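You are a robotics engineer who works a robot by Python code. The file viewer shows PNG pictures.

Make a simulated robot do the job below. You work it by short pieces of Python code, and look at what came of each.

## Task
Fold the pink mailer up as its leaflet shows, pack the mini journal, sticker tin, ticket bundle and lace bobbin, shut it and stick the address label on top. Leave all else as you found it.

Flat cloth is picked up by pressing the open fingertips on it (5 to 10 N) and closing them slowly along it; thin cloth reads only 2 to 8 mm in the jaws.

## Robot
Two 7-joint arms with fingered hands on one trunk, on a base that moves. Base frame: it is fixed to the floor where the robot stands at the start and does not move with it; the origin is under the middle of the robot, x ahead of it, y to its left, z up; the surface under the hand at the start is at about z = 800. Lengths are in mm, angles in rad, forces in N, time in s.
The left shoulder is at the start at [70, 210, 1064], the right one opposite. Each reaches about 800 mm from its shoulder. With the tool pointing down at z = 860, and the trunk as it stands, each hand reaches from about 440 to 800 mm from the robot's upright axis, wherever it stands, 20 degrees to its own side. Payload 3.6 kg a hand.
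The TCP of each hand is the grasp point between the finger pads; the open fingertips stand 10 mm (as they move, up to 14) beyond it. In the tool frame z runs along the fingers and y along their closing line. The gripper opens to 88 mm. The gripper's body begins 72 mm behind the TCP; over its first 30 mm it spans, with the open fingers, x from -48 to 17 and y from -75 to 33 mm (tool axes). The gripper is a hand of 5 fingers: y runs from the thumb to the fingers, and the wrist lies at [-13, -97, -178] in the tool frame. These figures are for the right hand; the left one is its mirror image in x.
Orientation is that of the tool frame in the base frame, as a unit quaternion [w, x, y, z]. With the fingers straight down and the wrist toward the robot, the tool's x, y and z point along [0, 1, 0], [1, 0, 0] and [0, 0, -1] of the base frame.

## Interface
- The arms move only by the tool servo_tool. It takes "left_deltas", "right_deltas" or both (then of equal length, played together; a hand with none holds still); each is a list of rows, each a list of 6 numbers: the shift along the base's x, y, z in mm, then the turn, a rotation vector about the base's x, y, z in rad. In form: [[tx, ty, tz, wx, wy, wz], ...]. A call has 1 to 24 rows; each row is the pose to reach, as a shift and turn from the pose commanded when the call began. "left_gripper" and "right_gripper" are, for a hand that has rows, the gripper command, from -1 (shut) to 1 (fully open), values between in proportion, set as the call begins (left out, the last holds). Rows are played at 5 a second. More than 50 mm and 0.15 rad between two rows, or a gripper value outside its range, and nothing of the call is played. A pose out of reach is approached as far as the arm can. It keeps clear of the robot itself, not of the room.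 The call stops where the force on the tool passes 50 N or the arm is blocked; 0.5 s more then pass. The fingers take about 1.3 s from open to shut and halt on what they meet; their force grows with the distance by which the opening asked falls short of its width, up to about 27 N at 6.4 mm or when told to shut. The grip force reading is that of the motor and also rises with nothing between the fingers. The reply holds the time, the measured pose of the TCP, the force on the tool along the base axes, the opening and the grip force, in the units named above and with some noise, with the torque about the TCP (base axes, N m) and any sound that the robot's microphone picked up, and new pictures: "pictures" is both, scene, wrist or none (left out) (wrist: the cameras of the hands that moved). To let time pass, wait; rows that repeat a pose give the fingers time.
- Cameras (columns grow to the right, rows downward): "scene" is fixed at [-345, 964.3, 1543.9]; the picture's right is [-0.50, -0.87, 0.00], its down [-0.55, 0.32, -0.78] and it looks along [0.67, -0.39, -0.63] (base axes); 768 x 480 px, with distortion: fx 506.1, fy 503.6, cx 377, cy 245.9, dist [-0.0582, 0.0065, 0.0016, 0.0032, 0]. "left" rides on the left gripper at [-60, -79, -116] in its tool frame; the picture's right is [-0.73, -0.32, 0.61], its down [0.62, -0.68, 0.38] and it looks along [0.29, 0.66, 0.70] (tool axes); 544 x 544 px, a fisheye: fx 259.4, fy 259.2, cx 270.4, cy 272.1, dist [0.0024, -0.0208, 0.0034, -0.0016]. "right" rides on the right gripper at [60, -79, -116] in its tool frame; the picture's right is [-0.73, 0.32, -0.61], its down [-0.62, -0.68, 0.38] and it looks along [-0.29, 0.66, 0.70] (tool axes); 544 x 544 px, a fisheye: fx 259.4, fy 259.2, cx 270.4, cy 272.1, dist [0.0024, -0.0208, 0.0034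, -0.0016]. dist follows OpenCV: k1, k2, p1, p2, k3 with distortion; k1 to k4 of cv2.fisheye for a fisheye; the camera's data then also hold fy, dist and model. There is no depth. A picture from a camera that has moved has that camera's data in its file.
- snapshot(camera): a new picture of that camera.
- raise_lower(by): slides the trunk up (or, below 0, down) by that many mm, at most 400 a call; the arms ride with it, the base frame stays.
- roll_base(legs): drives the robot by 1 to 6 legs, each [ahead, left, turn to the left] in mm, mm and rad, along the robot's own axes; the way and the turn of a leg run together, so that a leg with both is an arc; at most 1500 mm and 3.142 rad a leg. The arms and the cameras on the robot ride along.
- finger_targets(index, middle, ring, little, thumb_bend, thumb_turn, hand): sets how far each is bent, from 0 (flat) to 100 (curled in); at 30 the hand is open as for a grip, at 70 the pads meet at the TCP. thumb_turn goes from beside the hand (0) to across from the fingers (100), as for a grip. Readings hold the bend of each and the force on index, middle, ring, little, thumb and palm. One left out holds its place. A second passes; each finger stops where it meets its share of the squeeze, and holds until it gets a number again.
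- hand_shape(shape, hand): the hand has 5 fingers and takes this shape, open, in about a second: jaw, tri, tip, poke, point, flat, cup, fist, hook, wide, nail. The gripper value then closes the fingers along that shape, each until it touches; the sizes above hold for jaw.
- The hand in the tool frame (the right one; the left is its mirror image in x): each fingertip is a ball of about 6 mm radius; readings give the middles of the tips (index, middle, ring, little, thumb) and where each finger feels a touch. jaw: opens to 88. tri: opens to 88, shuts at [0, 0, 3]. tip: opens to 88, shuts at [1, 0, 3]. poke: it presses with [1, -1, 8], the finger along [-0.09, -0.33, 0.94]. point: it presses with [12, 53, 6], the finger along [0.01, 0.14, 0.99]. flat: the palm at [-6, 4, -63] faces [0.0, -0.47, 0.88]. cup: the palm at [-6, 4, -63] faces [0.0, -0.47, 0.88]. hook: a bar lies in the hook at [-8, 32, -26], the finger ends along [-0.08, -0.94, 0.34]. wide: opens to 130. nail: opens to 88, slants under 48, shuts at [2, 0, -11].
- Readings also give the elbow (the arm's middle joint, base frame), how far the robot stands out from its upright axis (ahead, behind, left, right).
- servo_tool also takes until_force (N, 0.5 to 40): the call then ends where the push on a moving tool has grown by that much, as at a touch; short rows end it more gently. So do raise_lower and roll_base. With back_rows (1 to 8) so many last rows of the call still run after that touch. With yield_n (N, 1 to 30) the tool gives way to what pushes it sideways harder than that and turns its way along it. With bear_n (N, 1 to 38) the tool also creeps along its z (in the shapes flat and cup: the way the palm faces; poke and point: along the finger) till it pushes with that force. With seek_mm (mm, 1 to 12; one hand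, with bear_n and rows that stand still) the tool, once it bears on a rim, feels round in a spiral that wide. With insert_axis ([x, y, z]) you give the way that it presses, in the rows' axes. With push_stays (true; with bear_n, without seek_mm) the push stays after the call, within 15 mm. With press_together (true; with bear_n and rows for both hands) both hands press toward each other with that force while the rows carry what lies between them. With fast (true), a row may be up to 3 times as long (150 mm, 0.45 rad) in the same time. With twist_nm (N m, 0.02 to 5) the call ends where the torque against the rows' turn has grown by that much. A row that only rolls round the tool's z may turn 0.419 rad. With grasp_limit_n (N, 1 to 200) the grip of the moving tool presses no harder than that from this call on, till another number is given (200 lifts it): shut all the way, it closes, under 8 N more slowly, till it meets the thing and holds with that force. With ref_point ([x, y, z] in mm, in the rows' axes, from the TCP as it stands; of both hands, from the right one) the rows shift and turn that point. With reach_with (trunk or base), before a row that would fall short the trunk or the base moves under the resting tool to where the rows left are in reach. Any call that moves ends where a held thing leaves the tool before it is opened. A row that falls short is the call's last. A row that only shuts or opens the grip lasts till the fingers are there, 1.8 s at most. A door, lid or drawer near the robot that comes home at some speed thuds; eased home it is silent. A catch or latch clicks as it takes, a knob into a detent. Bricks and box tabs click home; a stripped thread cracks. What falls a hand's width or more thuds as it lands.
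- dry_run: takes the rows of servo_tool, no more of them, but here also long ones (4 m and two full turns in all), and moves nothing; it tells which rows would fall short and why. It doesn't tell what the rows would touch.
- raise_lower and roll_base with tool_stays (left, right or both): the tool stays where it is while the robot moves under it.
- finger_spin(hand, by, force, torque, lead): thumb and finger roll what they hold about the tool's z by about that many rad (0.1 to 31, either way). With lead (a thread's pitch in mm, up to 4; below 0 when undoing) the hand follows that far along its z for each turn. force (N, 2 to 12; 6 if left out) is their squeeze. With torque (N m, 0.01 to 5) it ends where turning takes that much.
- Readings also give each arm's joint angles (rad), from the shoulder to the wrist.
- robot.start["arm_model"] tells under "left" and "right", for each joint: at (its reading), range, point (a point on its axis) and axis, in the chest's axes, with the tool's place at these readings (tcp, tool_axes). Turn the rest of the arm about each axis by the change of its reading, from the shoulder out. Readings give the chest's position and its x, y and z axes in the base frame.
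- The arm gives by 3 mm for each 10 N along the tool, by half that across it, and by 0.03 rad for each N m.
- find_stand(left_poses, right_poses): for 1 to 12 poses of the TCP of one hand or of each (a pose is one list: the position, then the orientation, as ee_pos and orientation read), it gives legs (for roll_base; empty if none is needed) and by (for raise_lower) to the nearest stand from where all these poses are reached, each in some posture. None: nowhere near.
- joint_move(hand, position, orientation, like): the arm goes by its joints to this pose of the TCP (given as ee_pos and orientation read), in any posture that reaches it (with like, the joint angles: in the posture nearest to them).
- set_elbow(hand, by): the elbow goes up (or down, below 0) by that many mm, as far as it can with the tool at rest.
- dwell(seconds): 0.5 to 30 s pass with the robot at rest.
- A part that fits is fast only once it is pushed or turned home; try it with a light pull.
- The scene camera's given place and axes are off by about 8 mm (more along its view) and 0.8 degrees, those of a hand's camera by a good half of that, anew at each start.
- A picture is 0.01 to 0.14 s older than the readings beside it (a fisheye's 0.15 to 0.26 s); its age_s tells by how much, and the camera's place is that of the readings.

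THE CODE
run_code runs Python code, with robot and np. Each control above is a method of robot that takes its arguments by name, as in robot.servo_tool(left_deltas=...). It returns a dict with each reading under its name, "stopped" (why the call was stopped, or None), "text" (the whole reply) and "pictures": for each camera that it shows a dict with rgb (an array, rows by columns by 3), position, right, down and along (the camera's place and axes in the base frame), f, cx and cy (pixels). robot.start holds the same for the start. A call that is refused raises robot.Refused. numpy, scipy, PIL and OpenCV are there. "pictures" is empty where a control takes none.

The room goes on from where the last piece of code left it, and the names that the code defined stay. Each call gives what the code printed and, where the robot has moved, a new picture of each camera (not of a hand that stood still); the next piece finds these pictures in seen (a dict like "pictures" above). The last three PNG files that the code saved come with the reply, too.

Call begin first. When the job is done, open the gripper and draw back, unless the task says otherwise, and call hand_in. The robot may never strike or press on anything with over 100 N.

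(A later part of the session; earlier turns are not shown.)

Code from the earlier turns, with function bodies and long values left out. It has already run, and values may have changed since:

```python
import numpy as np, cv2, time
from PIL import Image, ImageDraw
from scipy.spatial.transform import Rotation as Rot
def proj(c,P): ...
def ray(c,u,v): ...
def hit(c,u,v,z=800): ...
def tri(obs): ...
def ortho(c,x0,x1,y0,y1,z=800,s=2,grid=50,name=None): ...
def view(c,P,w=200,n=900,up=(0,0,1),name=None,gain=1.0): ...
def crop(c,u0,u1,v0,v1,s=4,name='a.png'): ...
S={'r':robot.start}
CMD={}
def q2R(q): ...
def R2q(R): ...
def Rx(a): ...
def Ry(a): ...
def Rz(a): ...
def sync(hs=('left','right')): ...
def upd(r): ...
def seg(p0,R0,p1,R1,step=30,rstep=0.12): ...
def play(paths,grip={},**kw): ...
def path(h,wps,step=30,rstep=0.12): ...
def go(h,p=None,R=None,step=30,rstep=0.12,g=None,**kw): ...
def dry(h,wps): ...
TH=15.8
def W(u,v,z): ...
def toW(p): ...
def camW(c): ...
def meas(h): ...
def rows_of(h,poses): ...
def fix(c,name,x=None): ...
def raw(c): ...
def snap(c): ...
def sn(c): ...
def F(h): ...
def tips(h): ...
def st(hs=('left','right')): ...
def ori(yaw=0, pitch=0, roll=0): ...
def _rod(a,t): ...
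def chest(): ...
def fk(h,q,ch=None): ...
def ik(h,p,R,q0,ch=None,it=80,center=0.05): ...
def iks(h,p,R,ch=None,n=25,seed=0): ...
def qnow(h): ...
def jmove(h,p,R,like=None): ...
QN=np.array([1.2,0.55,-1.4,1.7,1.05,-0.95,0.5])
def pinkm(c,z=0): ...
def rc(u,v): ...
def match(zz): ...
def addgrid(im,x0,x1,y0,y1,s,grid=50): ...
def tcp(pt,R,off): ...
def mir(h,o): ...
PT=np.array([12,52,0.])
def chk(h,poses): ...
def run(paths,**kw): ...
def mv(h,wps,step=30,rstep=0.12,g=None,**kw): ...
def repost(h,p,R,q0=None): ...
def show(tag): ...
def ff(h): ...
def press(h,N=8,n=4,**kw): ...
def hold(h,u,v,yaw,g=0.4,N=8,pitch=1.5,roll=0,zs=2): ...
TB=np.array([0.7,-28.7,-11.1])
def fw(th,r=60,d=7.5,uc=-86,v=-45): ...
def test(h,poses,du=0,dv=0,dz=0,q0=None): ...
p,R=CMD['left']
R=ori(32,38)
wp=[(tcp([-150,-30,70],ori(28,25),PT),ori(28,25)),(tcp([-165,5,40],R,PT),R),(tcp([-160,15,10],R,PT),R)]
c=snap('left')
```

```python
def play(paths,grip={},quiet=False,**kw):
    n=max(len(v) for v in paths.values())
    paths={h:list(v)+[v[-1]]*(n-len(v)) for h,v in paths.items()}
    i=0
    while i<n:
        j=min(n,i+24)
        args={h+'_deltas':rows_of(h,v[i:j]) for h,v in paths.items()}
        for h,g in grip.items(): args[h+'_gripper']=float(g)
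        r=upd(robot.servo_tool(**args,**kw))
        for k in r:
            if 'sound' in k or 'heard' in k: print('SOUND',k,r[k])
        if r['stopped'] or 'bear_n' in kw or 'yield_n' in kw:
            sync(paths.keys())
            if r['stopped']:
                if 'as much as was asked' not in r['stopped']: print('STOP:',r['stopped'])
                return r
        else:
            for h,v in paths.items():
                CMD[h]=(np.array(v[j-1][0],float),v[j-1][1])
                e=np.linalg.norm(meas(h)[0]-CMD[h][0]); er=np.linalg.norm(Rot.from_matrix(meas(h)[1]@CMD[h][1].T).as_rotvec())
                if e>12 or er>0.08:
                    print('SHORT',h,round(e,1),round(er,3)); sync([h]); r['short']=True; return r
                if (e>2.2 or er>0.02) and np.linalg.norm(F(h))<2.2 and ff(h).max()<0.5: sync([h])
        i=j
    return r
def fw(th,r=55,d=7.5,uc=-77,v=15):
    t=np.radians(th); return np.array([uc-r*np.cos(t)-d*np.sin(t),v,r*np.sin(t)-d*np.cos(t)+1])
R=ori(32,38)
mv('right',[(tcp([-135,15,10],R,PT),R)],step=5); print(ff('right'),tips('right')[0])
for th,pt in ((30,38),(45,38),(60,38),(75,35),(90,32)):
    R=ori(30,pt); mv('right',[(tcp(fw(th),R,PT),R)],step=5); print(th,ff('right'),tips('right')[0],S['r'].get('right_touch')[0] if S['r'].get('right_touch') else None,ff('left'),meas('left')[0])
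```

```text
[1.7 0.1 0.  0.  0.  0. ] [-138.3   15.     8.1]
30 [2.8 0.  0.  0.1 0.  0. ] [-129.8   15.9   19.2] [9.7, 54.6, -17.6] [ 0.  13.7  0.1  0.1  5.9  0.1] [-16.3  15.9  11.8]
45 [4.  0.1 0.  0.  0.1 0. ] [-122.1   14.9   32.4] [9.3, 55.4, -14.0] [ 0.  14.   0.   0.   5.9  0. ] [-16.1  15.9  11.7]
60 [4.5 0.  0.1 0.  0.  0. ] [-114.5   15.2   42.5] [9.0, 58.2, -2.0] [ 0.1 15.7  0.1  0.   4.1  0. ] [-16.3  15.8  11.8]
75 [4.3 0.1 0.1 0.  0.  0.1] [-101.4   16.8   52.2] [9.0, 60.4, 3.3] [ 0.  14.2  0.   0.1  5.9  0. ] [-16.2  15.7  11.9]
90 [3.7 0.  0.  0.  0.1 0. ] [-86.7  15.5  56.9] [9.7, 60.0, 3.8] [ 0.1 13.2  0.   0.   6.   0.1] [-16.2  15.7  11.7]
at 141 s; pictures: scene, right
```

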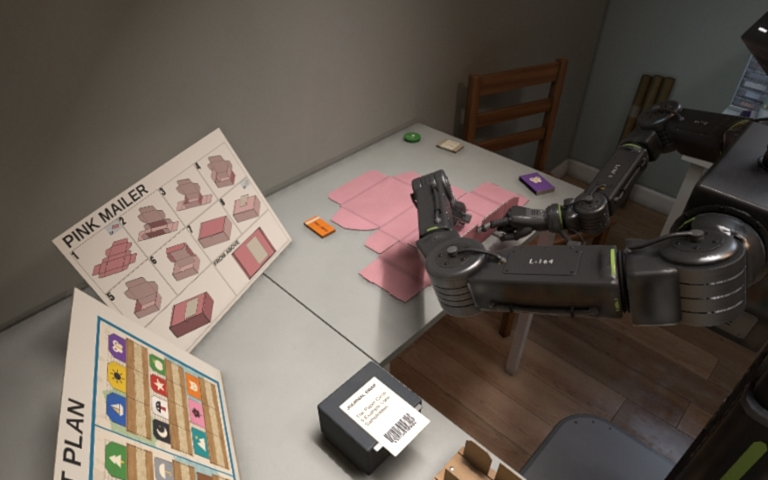

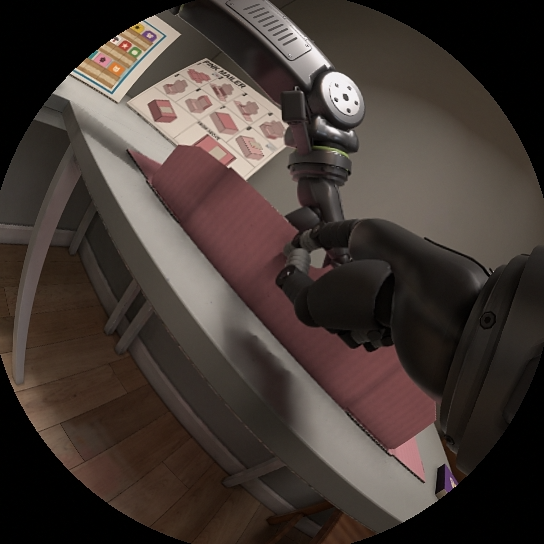

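```python
lib5=r'''
# box model. angles in degrees (0 flat, + folded inward)
B=dict(u=-5.,v=3.,yaw=1.8,z=1.,front=0,back=0,lid=0,tuck=0,wl=0,wr=0,efl=0,efr=0,ebl=0,ebr=0,sl=0,sr=0,tl=0,tr=0,il=0,ir=0)
D=dict(hu=72.,hv=108.5,ev=105.,fh=68.,bh=70.,ll=140.,lv=98.,sh=70.,st=8.,ih=67.5)
def _child(Fr,o,out,ang):
    # Fr=(origin,R) with columns x(out),y,z(normal, inside). o: hinge origin in parent, out: angle of outward direction in parent plane
    O,R=Fr; return (O+R@np.array([o[0],o[1],0.]), R@Rz(out)@Ry(-ang))
def frames(b=None):
    b=B if b is None else b; d=D
    f={'base':(np.array([b['u'],b['v'],b['z']]),Rz(b['yaw']))}
    f['front']=_child(f['base'],(-d['hu'],0),180,b['front']); f['back']=_child(f['base'],(d['hu'],0),0,b['back'])
    f['efl']=_child(f['front'],(0,-d['ev']),-90,b['efl']); f['efr']=_child(f['front'],(0,d['ev']),90,b['efr'])
    f['ebl']=_child(f['back'],(0,d['ev']),90,b['ebl']); f['ebr']=_child(f['back'],(0,-d['ev']),-90,b['ebr'])
    f['lid']=_child(f['back'],(d['bh'],0),0,b['lid']); f['tuck']=_child(f['lid'],(d['ll'],0),0,b['tuck'])
    f['wl']=_child(f['lid'],(0,d['lv']),90,b['wl']); f['wr']=_child(f['lid'],(0,-d['lv']),-90,b['wr'])
    for s,sg in (('l',1),('r',-1)):
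        f['s'+s]=_child(f['base'],(0,sg*d['hv']),90*sg,b['s'+s]); f['t'+s]=_child(f['s'+s],(d['sh'],0),0,b['t'+s]); f['i'+s]=_child(f['t'+s],(d['st'],0),0,b['i'+s])
    return f
def polys():
    d=D; rect=lambda L,w:[(0,-w),(L,-w),(L,w),(0,w)]
    ear=[(0,3),(67.5,3),(67.5,51),(44,64),(0,66)]; wing=[(0,1),(12,3),(32,17),(50,40),(60,60),(60,111),(0,134)]
    m=lambda P,s:[(x,s*y) for x,y in P]
    return {'base':[(-d['hu'],-d['hv']),(d['hu'],-d['hv']),(d['hu'],d['hv']),(-d['hu'],d['hv'])],'front':rect(d['fh'],d['ev']),'back':rect(d['bh'],d['ev']),
      'efl':m(ear,1),'efr':m(ear,-1),'ebl':m(ear,-1),'ebr':m(ear,1),'lid':rect(d['ll'],d['lv']),
      'tuck':[(0,-93),(50,-92),(59,-87),(63,-76),(63,76),(59,87),(50,92),(0,93)],'wl':m(wing,-1),'wr':m(wing,1),
      'sl':rect(d['sh'],d['hu']),'sr':rect(d['sh'],d['hu']),'tl':rect(d['st'],69),'tr':rect(d['st'],69),'il':[(0,-69),(d['ih'],-66),(d['ih'],66),(0,69)],'ir':[(0,-69),(d['ih'],-66),(d['ih'],66),(0,69)]}
def bp(name,x,y,z=0,b=None):
    O,R=frames(b)[name]; return O+R@np.array([x,y,z],float)
def overlay(c,b=None,only=None,name=None,col=(0,255,0)):
    im=np.ascontiguousarray(c['rgb'].copy()); ov=im.copy(); f=frames(b); P=polys()
    items=[(k,v) for k,v in P.items()]+[('base',[(su*38-14,sv*101.5-2),(su*38+14,sv*101.5-2),(su*38+14,sv*101.5+2),(su*38-14,sv*101.5+2)]) for su in (1,-1) for sv in (1,-1)]
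    for k,v in items:
        if only and k not in only: continue
        O,R=f[k]; v=np.array(v+[v[0]],float)
        pts=np.concatenate([np.linspace(v[i],v[i+1],12) for i in range(len(v)-1)])
        uv=proj(c,O+np.c_[pts,np.zeros(len(pts))]@R.T)
        for i in range(len(uv)-1):
            if uv[i,0]>-999 and uv[i+1,0]>-999 and np.abs(uv[i:i+2]).max()<5000:
                cv2.line(ov,tuple((uv[i]*16).astype(int).tolist()),tuple((uv[i+1]*16).astype(int).tolist()),col,1,cv2.LINE_AA,4)
    im=cv2.addWeighted(ov,0.6,im,0.4,0)
    if name: Image.fromarray(im).save(name)
    return im
def fitpts(obs,keys,show=True):
    # obs: (cam,u,v,panel,x,y)
    from scipy.optimize import least_squares
    def res(x):
        b=dict(B); b.update(zip(keys,x)); out=[]
        for c,u,v,k,px,py in obs:
            d=ray(c,u,v); out+=list(np.cross(d,bp(k,px,py,0,b)-c['position']))
        return np.array(out)
    s=least_squares(res,[B[k] for k in keys]); B.update(zip(keys,[float(a) for a in s.x]))
    if show: print({k:round(B[k],1) for k in keys},'res',np.linalg.norm(s.fun.reshape(-1,3),axis=1))
VC={}
def look(cam,P,w=320,n=900,name='a.png',gain=1.2,ov=True,only=None,up=(0,0,1)):
    c=snap(cam) if isinstance(cam,str) else cam
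    vc=view(c,P,w=w,n=n,gain=gain,up=up); VC[name[0]]=vc
    if ov: overlay(vc,only=only,name=name)
    else: Image.fromarray(vc['rgb']).save(name)
    return vc
'''
open('lib5.py','w').write(lib5); exec(lib5)
for th,pt in ((100,30),(110,28),(120,26)):
    R=ori(30,pt); mv('right',[(tcp(fw(th,r=53),R,PT),R)],step=4); print(th,ff('right'),tips('right')[0],ff('left'),meas('left')[0])
upd(robot.dwell(seconds=1)); print(ff('right'))
B['front']=120; look('left',[-40,0,30],w=330,name='a.png')
for th in (105,95,85,70):
    mv('right',[(tcp(fw(th,r=53),R,PT),R)],step=5); print(th,ff('right'),tips('right')[0])
B['front']=90; look('left',[-40,0,30],w=330,name='b.png')
```

```text
100 [2.9 0.1 0.1 0.  0.  0.1] [-76.5  17.3  57.1] [ 0.1 14.   0.   0.   5.2  0. ] [-16.1  15.8  11.6]
110 [3.4 0.  0.  0.1 0.  0. ] [-67.1  18.5  54.9] [ 0.  13.4  0.   0.1  6.1  0.1] [-15.9  15.6  11.7]
120 [3.8 0.1 0.  0.  0.1 0.1] [-60.2  17.9  51.8] [ 0.1 14.3  0.1  0.1  4.8  0. ] [-16.1  15.7  11.9]
[3.3 0.1 0.  0.  0.  0. ]
105 [1.5 0.  0.  0.  0.  0. ] [-72.8  12.6  55.8]
95 [1.6 0.1 0.  0.1 0.1 0. ] [-83.2  14.5  52.7]
85 [0.3 0.1 0.1 0.  0.  0. ] [-91.4  15.2  53.6]
70 [0.  0.  0.  0.1 0.  0. ] [-99.2  15.4  48.5]
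at 151 s; pictures: scene, right, a.png, b.png
```

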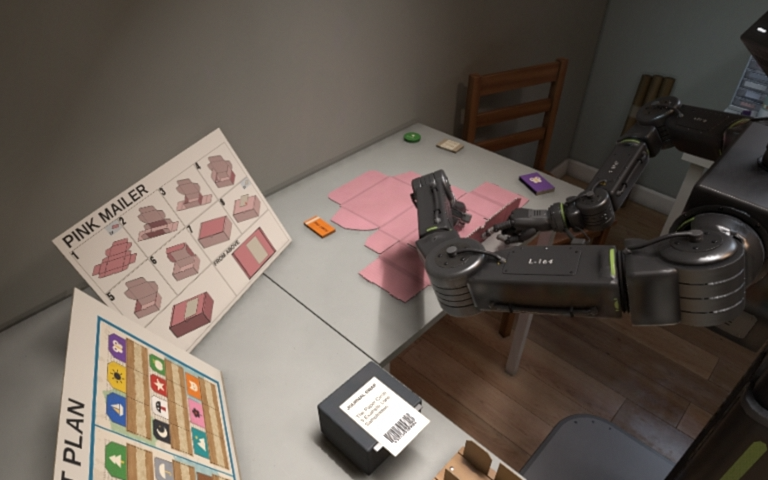

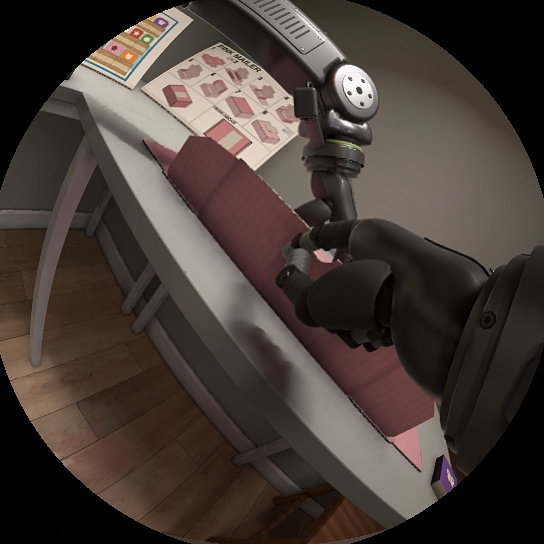

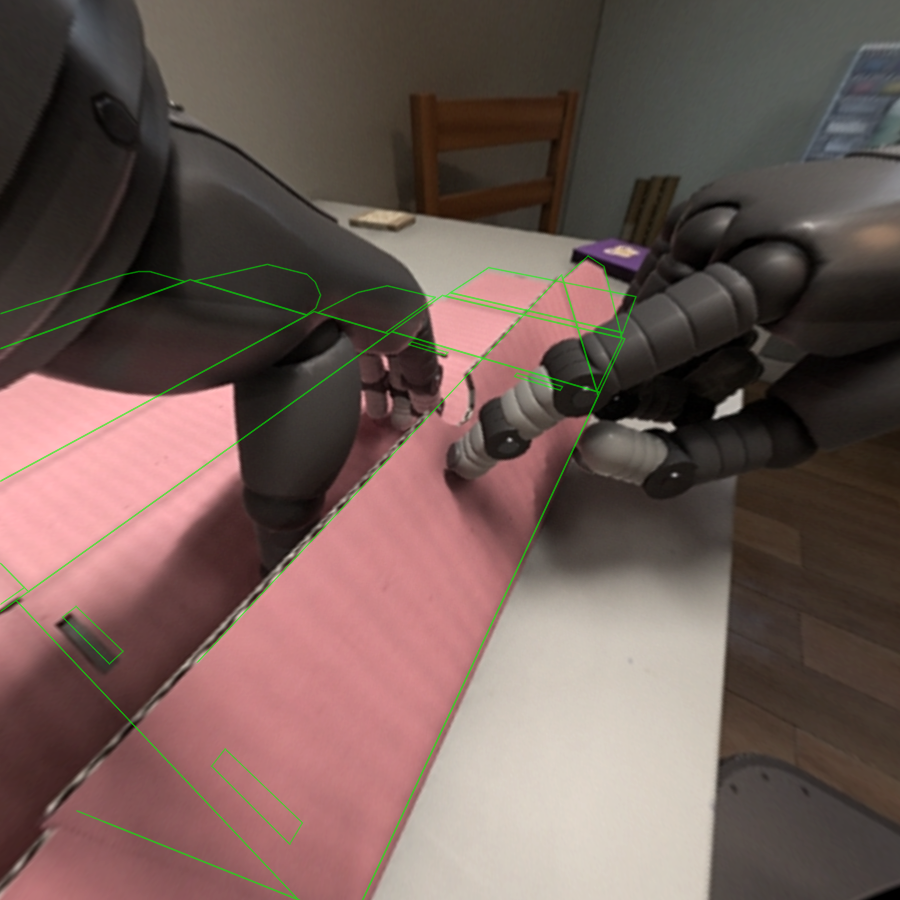

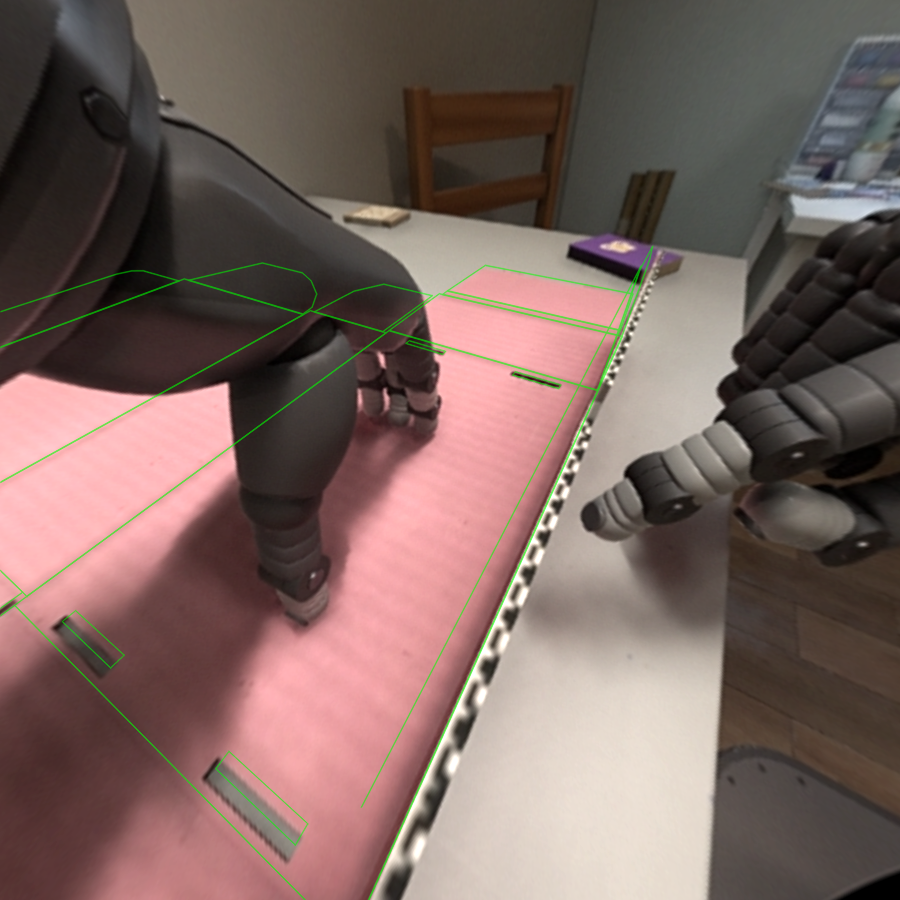

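```python
mv('right',[(tcp(fw(th,r=53),R,PT),R) for th in (85,100,112,123)],step=5); print(ff('right'),tips('right')[0],ff('left'))
mv('right',[(tcp(fw(th,r=53),R,PT),R) for th in (112,100,85,65)],step=6)
look('left',[-40,0,30],w=330,name='b.png')
R=ori(30,15); mv('right',[(tcp([-110,-40,110],R,PT),R),([-30,-190,120],ori(45,10))])
st()
look('right',[0,0,30],w=420,name='a.png')
```

```text
[3.5 0.  0.  0.  0.  0. ] [-54.   15.5  51.1] [ 0.  14.7  0.   0.   4.3  0. ]
left p [-16.   14.7  11.3] F [ 0.6  1.7 19. ] gap 76.1 ff [0.2, 13.2, 0.1, 0.0, 6.0, 0.0] q [1.17, 0.42, -1.36, 1.27, 1.61, -0.93, -0.68] elb [-242.  310.  216.]
right p [ -30.  -191.8  119.6] F [ 1.   0.3 -0.3] gap 80.3 ff [0.0, 0.0, 0.0, 0.1, 0.1, 0.0] q [1.87, 1.02, -2.12, 1.82, 1.74, -0.44, -0.11] elb [-335. -456.  365.]
at 159 s; pictures: scene, right, b.png, a.png
```

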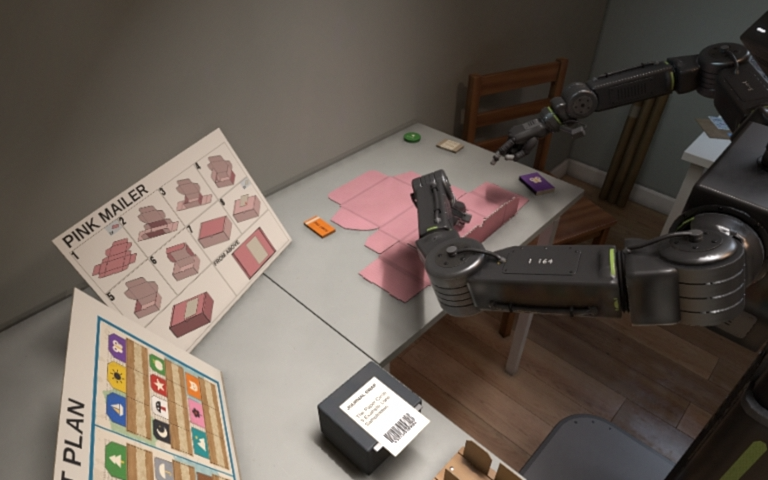

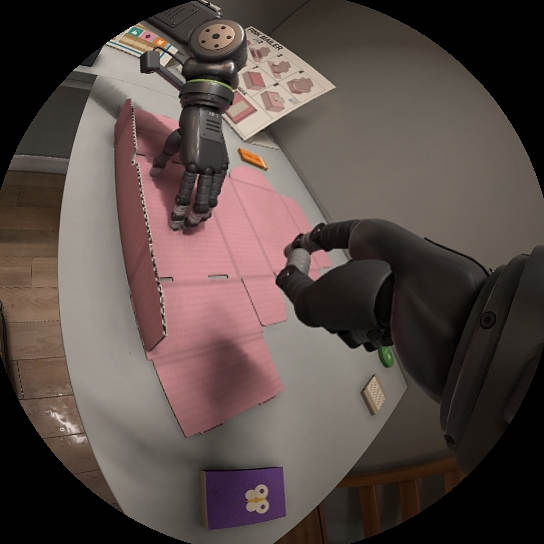

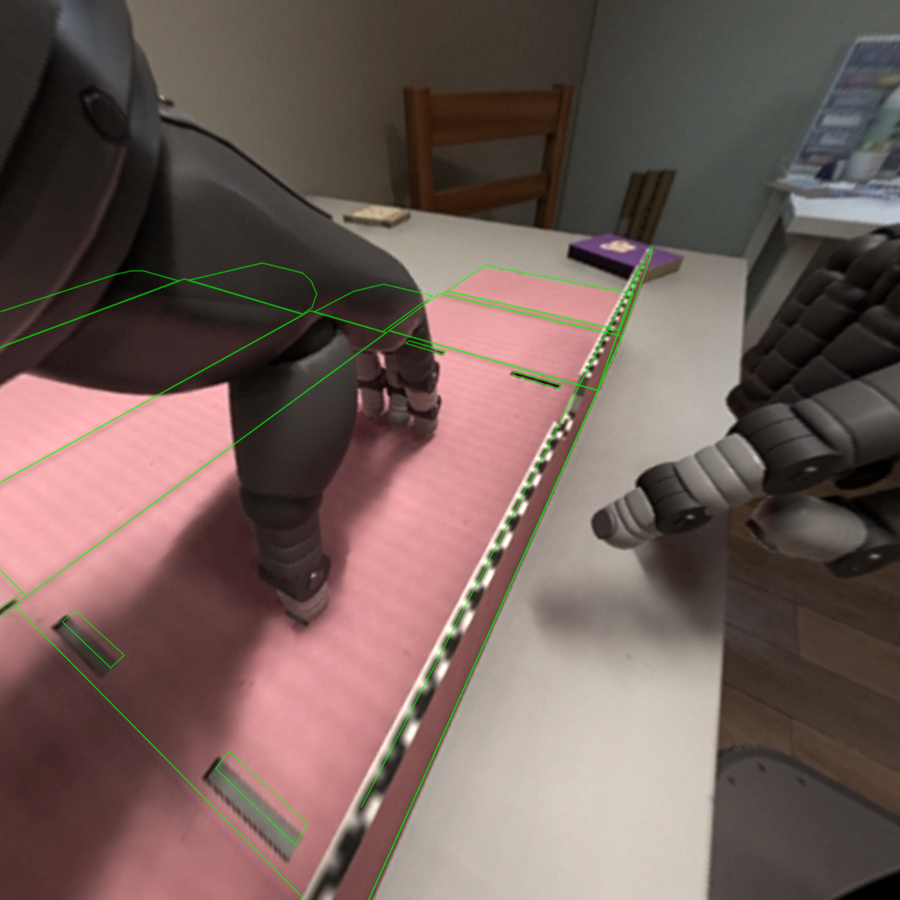

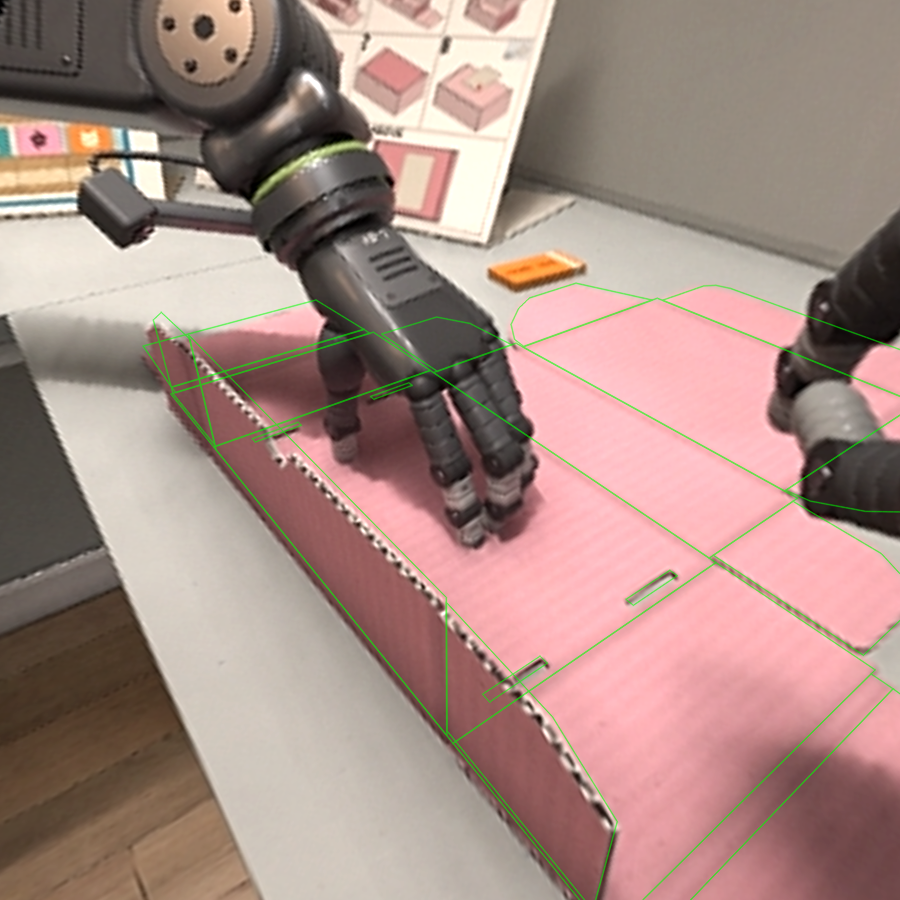

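```python
def lift(h,dz=30,**kw):
    p,R=CMD[h]; r=play({h:seg(p,R,p+[0,0,dz],R,10)},quiet=True,**kw); sync([h]); return r
def roll(a,l=0,t=0,**kw):
    r=upd(robot.roll_base(legs=[[a,l,t]],**kw)); sync(); print('base',toW(list(r['robot x, y, heading'][:2])+[800])[:2],round(np.degrees(r['robot x, y, heading'][2])-TH,1),r['stopped'])
lift('left',40)
run({'left':path('left',[([-20,15,130],None),([-90,120,150],ori(-50,5))]),'right':path('right',[([-90,-170,150],ori(40,5))])})
roll(130)
st()
def rotabout(p,R,o,axis,ang):
    Q=Rot.from_rotvec(np.array(axis,float)*np.radians(ang)).as_matrix(); return np.array(o)+Q@(np.array(p)-o),Q@R
R=ori(70,8); p=tcp([185,-135,7],R,TB)
test('right',[rotabout(p,R,np.array([67,0,1.]),[0,-1,0],a) for a in (0,20,40,60)])
R=ori(80,25)
test('right',[(tcp(x,R,PT),R) for x in ([190,-125,40],[130,-110,115],[60,-90,110],[45,-40,52])])
test('left',[([-17,-10,12],ori(-78)),([-30,-10,12],Ry(-25)@ori(-85))])
```

```text
base [-451.2    3.2] -0.0 None
left p [ 39.1 120.4 149.8] F [ 0.3 -0.1  0.1] gap 79.4 ff [0.0, 0.0, 0.0, 0.0, 0.0, 0.1] q [1.33, 0.98, -1.3, 2.06, 1.33, -0.97, 0.22] elb [-195.  453.  290.]
right p [  39.2 -170.7  148.4] F [-0.3  0.7 -0.6] gap 80.3 ff [0.1, 0.0, 0.0, 0.0, 0.0, 0.0] q [2.05, 1.07, -2.17, 2.11, 1.37, -0.62, 0.44] elb [-228. -467.  390.]
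right 0 0 0 
   [1.14 0.39 -1.19 0.80 1.85 -0.99 -1.12] e0 m0.43 elb[-111, -301, 214]
   [1.03 0.62 -1.11 1.32 1.58 -0.70 -0.98] e0 m0.71 elb[-150, -367, 200]
   [0.90 0.78 -1.07 1.67 1.21 -0.43 -0.81] e0 m0.84 elb[-190, -407, 191]
   [0.62 0.83 -0.87 1.91 0.65 -0.26 -0.63] e0 m0.61 elb[-240, -421, 155]
right 0 0 0 
   [1.26 0.20 -0.83 0.03 1.99 -1.41 -1.89] e40 m0.00 elb[-87, -249, 251]
   [2.97 0.22 -0.57 0.03 1.87 -1.41 -3.00] e1799 m0.00 elb[-354, -263, 629]
   [2.97 -0.40 -0.44 0.03 1.95 -1.41 -3.00] e1786 m0.00 elb[-360, -79, 605]
   [2.97 -0.40 -0.03 0.03 2.33 -1.41 -3.00] e1887 m0.00 elb[-362, -89, 610]
left 0 0 0 
   [1.19 0.59 -1.55 1.86 1.27 -0.83 -0.10] e0 m0.58 elb[-131, 358, 228]
   [1.05 0.65 -1.54 2.12 0.62 -0.86 0.01] e0 m0.39 elb[-156, 374, 198]
at 165 s; pictures: scene, right, left
```

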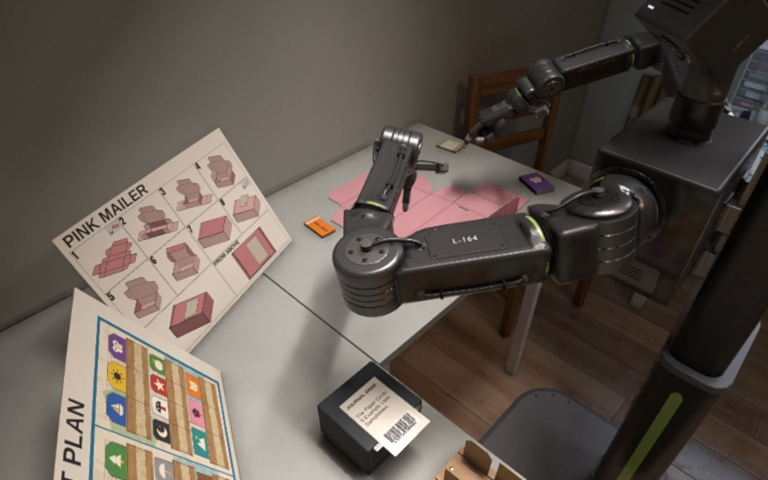

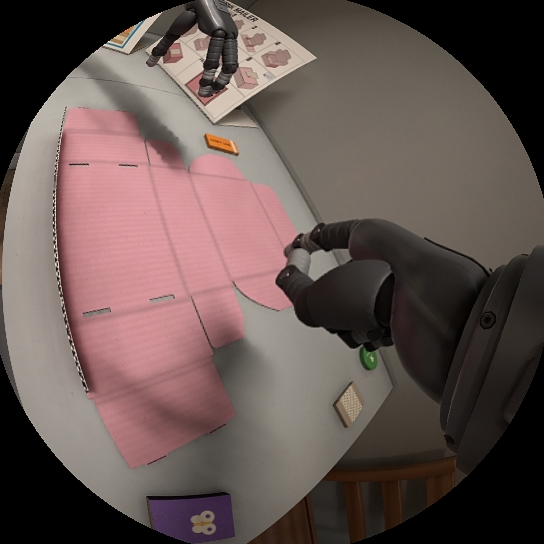

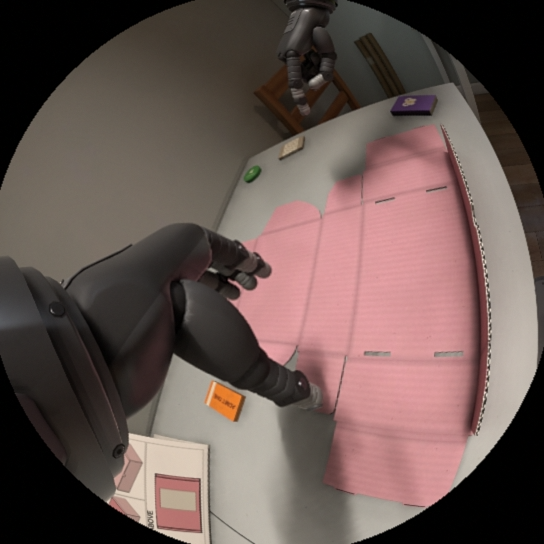

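```python
for yaw,pt in ((60,20),(75,15),(85,10)):
    R=ori(yaw,pt); print(yaw,pt)
    test('right',[(tcp(x,R,PT),R) for x in ([45,-40,52],[60,-90,110],[100,-90,110],[130,-110,115],[190,-125,40])])
mv('left',[([-12,0,110],ori(-75,1))])
hold('left',-12,-5,-75,g=0.8,N=20,pitch=0.9)
mv('right',[([130,-150,110],ori(60,8))])
upd(robot.hand_shape(shape='nail',hand='right')); go('right',g=0.0); upd(robot.dwell(seconds=0.5))
for i in range(2): upd(robot.finger_targets(index=0,middle=0,ring=0,little=0,hand='right'))
print(S['r']['right_bend'],S['r']['right_fingertips'])
c=snap('right'); ortho(c,-100,350,-300,150,z=1,s=2,name='a.png'); look(c,[130,-100,0],w=300,name='b.png',up=(1,0,0))
```

```text
60 20
right 0 0 0 
   [0.93 0.97 -1.31 1.95 1.31 -0.46 -0.20] e0 m0.56 elb[-221, -447, 215]
   [0.95 1.08 -1.14 1.95 1.62 -0.61 -0.43] e0 m0.56 elb[-240, -468, 239]
   [0.94 0.96 -1.05 1.78 1.66 -0.70 -0.53] e0 m0.71 elb[-217, -447, 222]
   [0.95 0.91 -0.99 1.63 1.75 -0.78 -0.67] e0 m0.63 elb[-206, -437, 218]
   [0.89 0.66 -0.90 1.16 1.83 -0.87 -1.05] e0 m0.54 elb[-173, -380, 180]
75 15
right 0 0 0 
   [0.97 0.87 -1.21 1.75 1.74 -0.76 -0.74] e0 m0.66 elb[-197, -425, 210]
   [1.07 0.97 -1.16 1.73 1.91 -0.89 -0.82] e0 m0.52 elb[-206, -447, 242]
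   [1.13 0.86 -1.19 1.54 1.96 -0.94 -0.91] e0 m0.47 elb[-180, -425, 243]
   [1.19 0.81 -1.21 1.36 2.04 -1.01 -1.03] e0 m0.40 elb[-165, -413, 251]
   [1.15 0.52 -1.15 0.74 2.08 -1.15 -1.40] e0 m0.27 elb[-123, -338, 224]
85 10
right 0 0 0 
   [1.12 0.79 -1.33 1.62 1.88 -0.91 -0.92] e0 m0.50 elb[-168, -408, 230]
   [1.29 0.89 -1.37 1.59 2.05 -1.02 -1.00] e0 m0.39 elb[-175, -430, 271]
   [1.33 0.78 -1.40 1.37 2.11 -1.08 -1.10] e0 m0.34 elb[-150, -404, 274]
   [1.38 0.71 -1.43 1.16 2.19 -1.16 -1.22] e0 m0.26 elb[-136, -388, 282]
   [1.34 0.16 -1.13 0.03 1.99 -1.41 -1.79] e26 m0.00 elb[-81, -231, 268]
hold [-11.2  -5.8  11.4] [ 0.  13.6  0.   0.2  6.9  0.1] 0.9
[0.0, 17.0, 23.0, 31.0, 38.0, 100.0] [[9.7, 80.5, -19.0], [-9.3, 68.6, -6.0], [-26.5, 58.5, -10.1], [-40.6, 48.5, -21.9], [-0.1, -28.3, -10.9]]
at 179 s; pictures: scene, right, left, a.png, b.png
```

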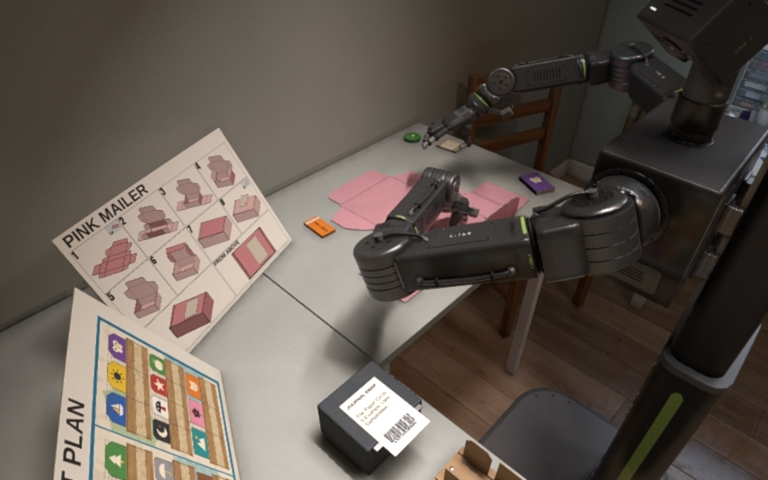

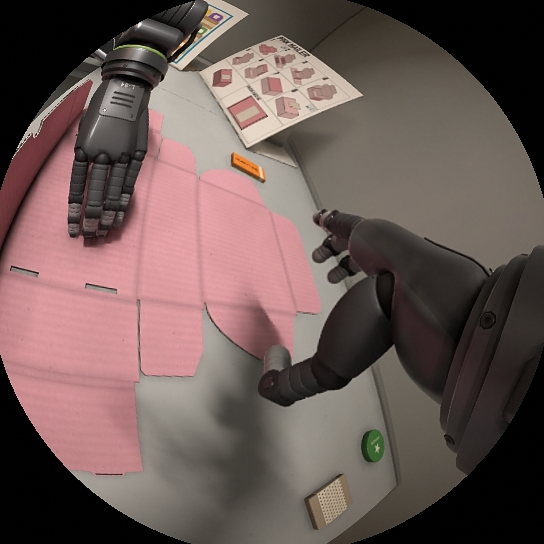

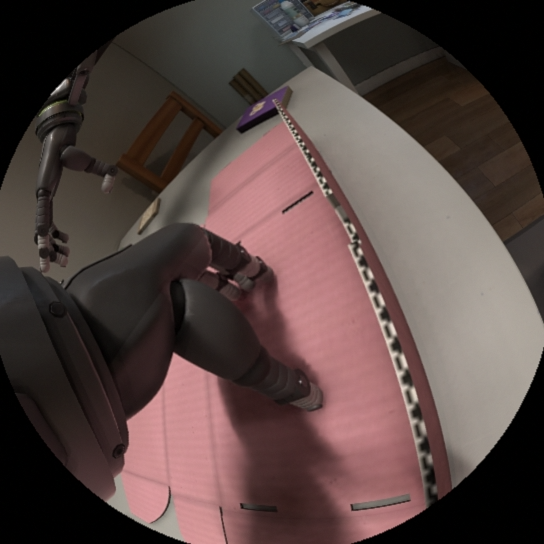

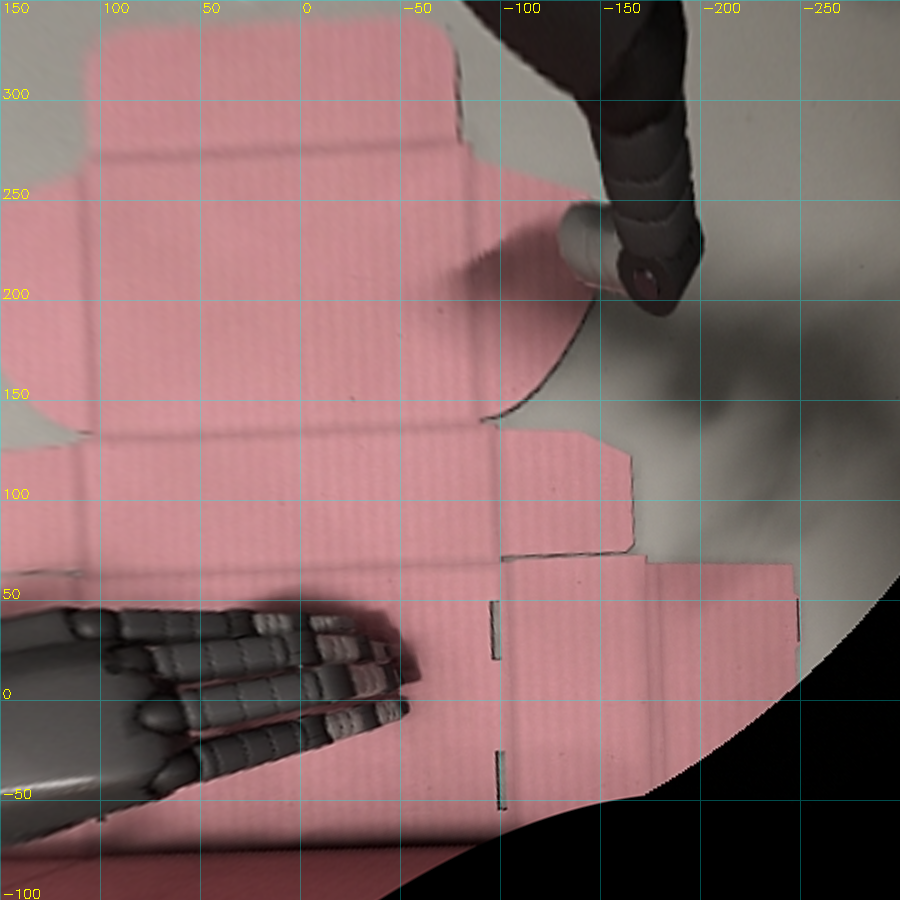

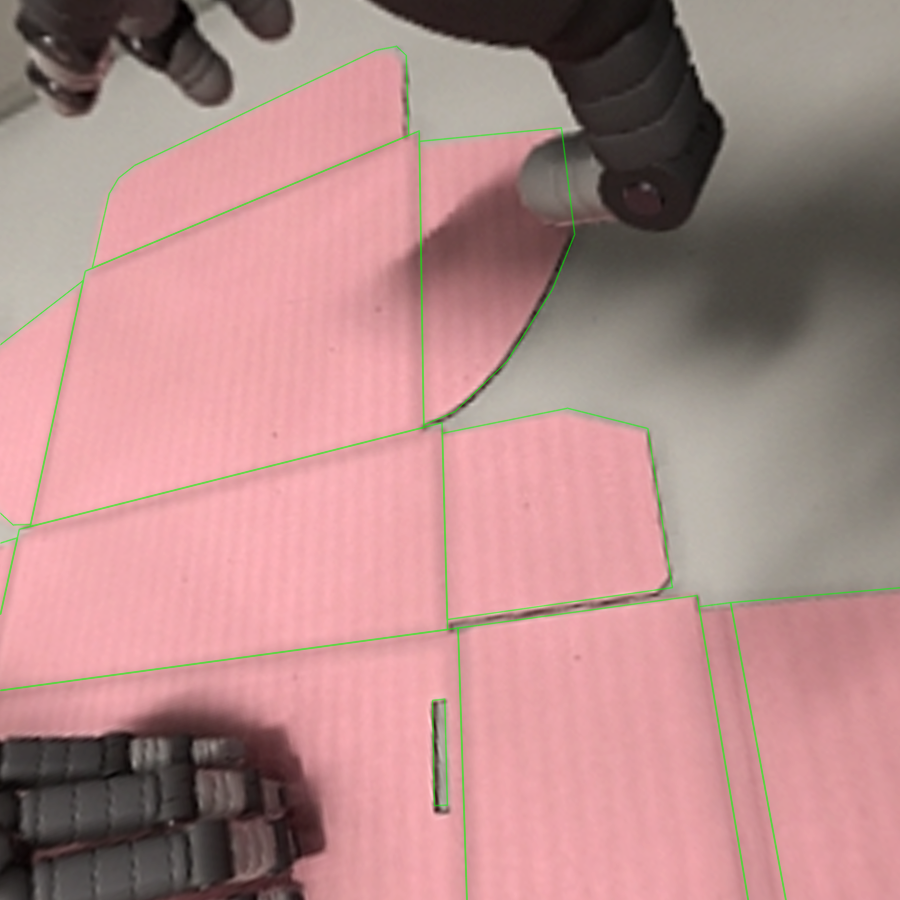

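```python
def flatf(h):
    for i in range(4):
        upd(robot.finger_targets(index=0,middle=0,ring=0,little=0,hand=h))
        if max(S['r'][h+'_bend'][:4])<3: break
flatf('right')
R=ori(68,7); dirn=np.array([np.cos(np.radians(65)),np.sin(np.radians(65)),0])
e=bp('wr',50,40); print(e)
s0=e-dirn*15; s0[2]=16
mv('right',[(tcp(s0+[0,0,30],R,TB),R),(tcp(s0,R,TB),R)],step=20)
s1=s0.copy(); s1[2]=0
r=go('right',tcp(s1,R,TB),step=2,until_force=2.5); st('right'); print(tips('right'),r.get('right_touch'))
look('right',e,w=90,name='a.png',gain=1.6,ov=False)
```

```text
[ 181.6 -139.2    1. ]
right p [ 188.5 -125.3   -0.9] F [-1.   0.3  0.8] gap 95.1 ff [0.0, 0.1, 0.0, 0.0, 1.0, 0.0] q [1.31, 0.49, -1.66, 0.89, 2.26, -0.81, -1.17] elb [-109. -327.  250.]
[[ 208.2  -48.8   30.2]
 [ 229.9  -47.8   26.6]
 [ 242.4  -62.4   29. ]
 [ 252.9  -86.6   37.4]
 [ 177.3 -151.9    6.4]] [None, None, None, None, [-2.8, -25.9, -4.7]]
at 184 s; pictures: scene, right, a.png
```

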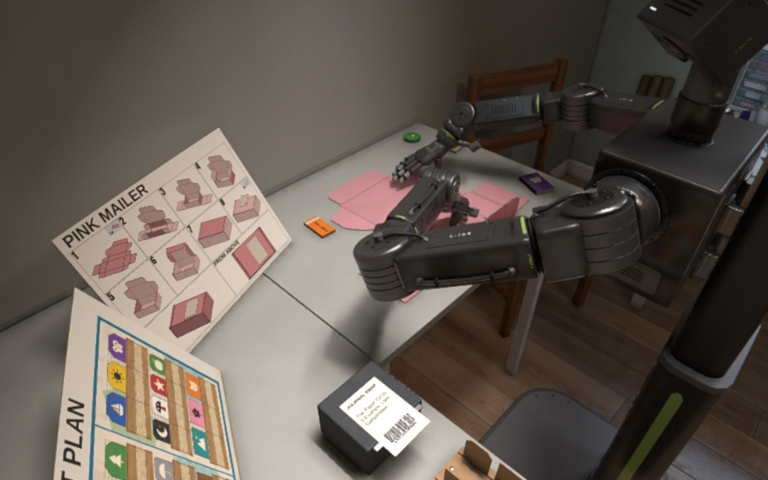

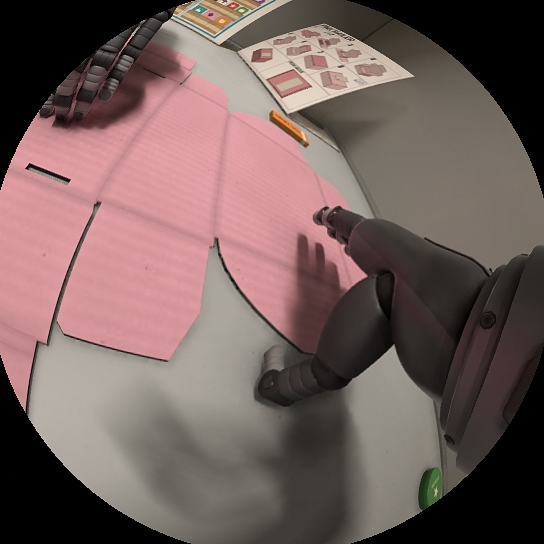

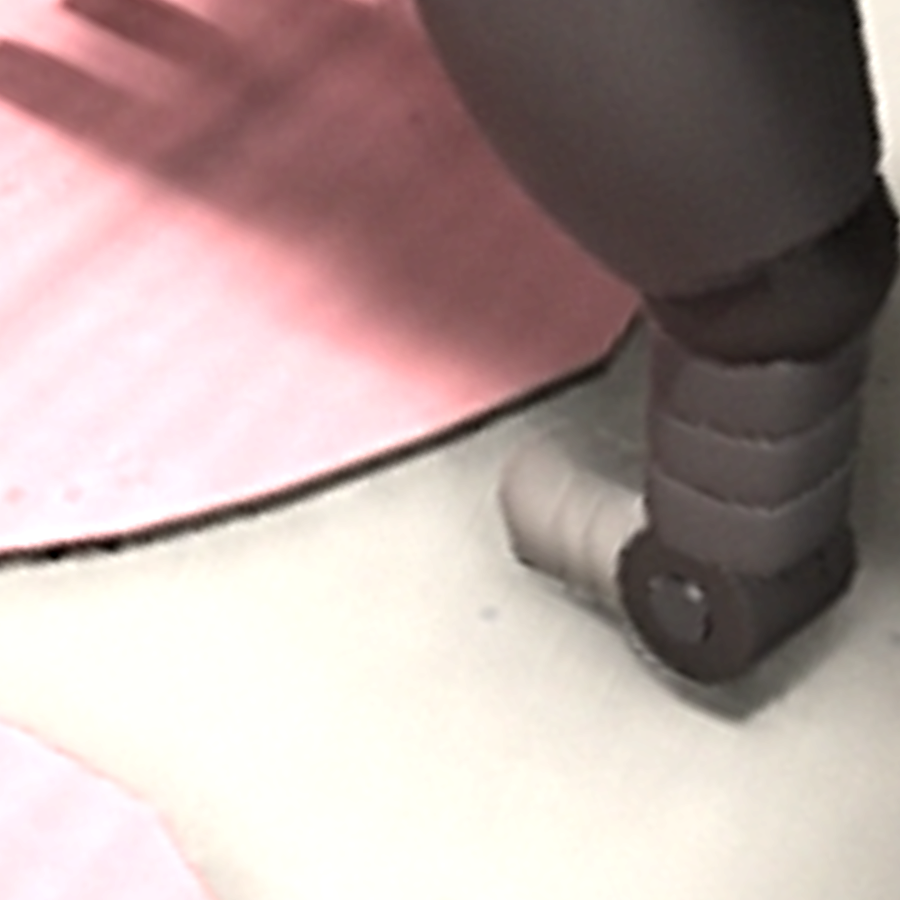

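```python
for i in range(4):
    p,R=CMD['right']
    r=go('right',p+dirn*5,step=1.7,bear_n=3,insert_axis=[0,0,-1]); print(tips('right')[4],F('right'),ff('right'),r.get('right_touch'))
    if abs(F('right')@dirn)>5: break
look('right',e,w=90,name='a.png',gain=1.4,ov=False)
```

```text
[ 178.1 -149.8    7.1] [-0.2  0.3  2.9] [0.1 0.1 0.1 0.  2.9 0. ] [None, None, None, None, [-2.7, -25.4, -4.7]]
[ 180.2 -145.5    6.4] [-1.1 -0.5  2.5] [0.  0.  0.  0.  2.9 0.1] [None, None, None, None, [-2.9, -25.8, -4.2]]
[ 181.4 -141.3    5.9] [-0.8 -1.7  4. ] [0. 0. 0. 0. 4. 0.] [None, None, None, None, [-2.0, -24.8, -5.6]]
[ 183.5 -138.8    6.7] [-2.6 -4.8  4.5] [0.  0.  0.1 0.  7.5 0. ] [None, None, None, None, [-1.9, -25.4, -5.3]]
at 188 s; pictures: scene, right, a.png
```

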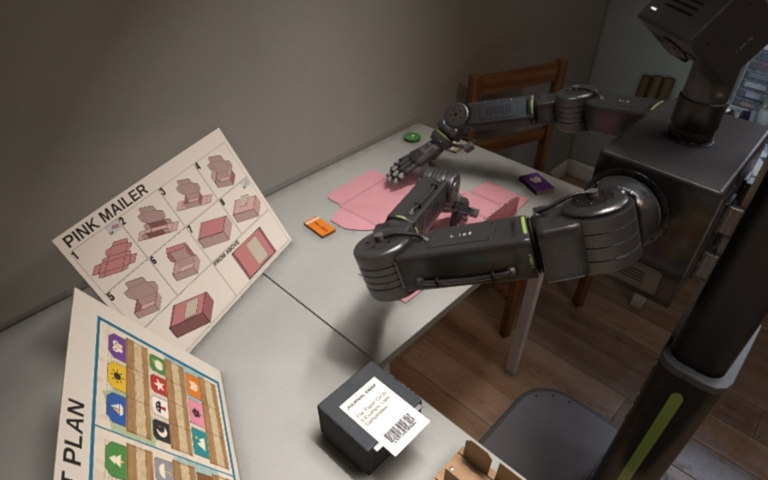

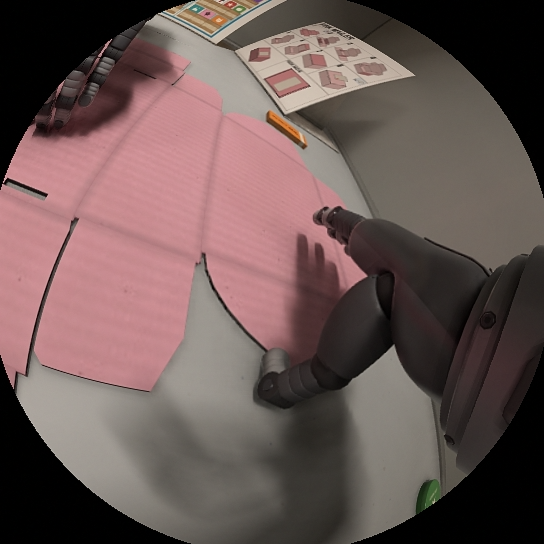

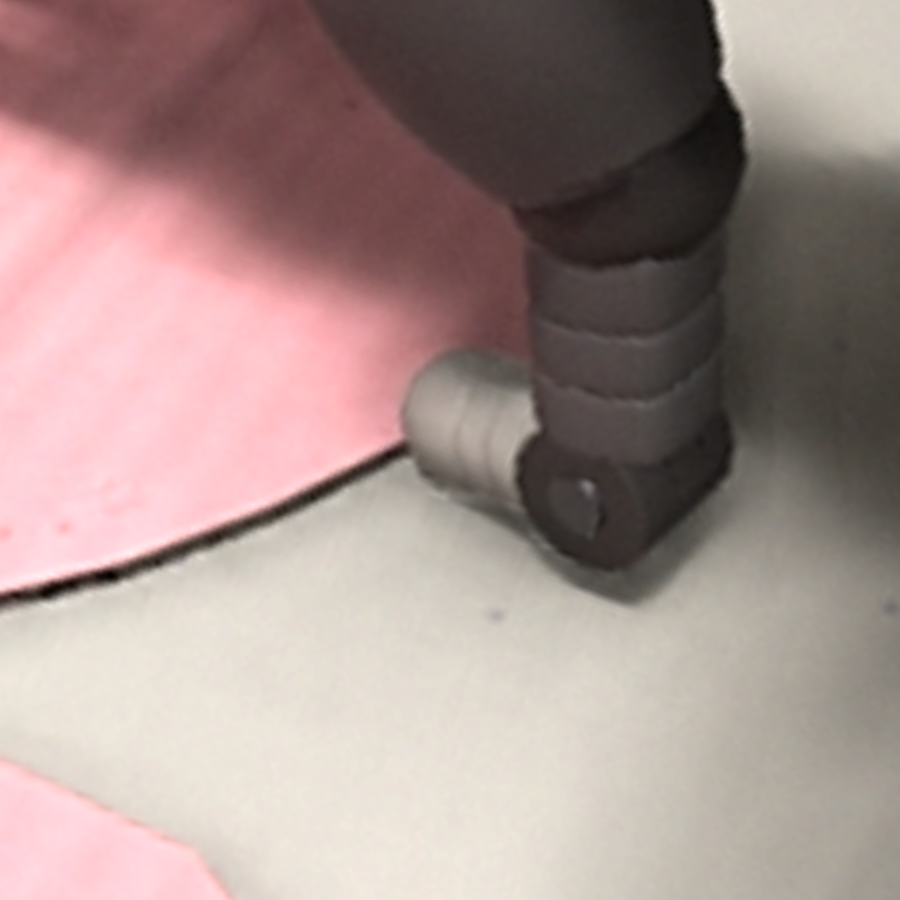

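```python
for i in range(4):
    p,R=CMD['right']
    r=go('right',p+[0,0,3]+dirn*0.3,step=1.5); print(tips('right')[4],F('right'),ff('right'),r.get('right_touch'))
look('right',e,w=90,name='a.png',gain=1.4,ov=False)
```

```text
[ 184.1 -138.8    7.4] [-0.9 -4.6 -0.8] [0.1 0.1 0.  0.  4.6 0. ] [None, None, None, None, [-2.3, -26.7, -5.2]]
[ 184.  -138.6   10.4] [-0.7 -3.2 -0.2] [0.  0.  0.1 0.1 3.5 0. ] [None, None, None, None, [-1.8, -27.0, -4.5]]
[ 183.8 -138.3   12. ] [-1.4 -3.  -0.1] [0.  0.  0.1 0.1 3.3 0. ] [None, None, None, None, [-2.3, -27.2, -3.8]]
[ 183.4 -137.2   16.6] [-0.6 -3.5 -1.5] [0.  0.  0.  0.1 3.1 0. ] [None, None, None, None, [-1.7, -27.0, -3.6]]
at 193 s; pictures: scene, right, a.png
```

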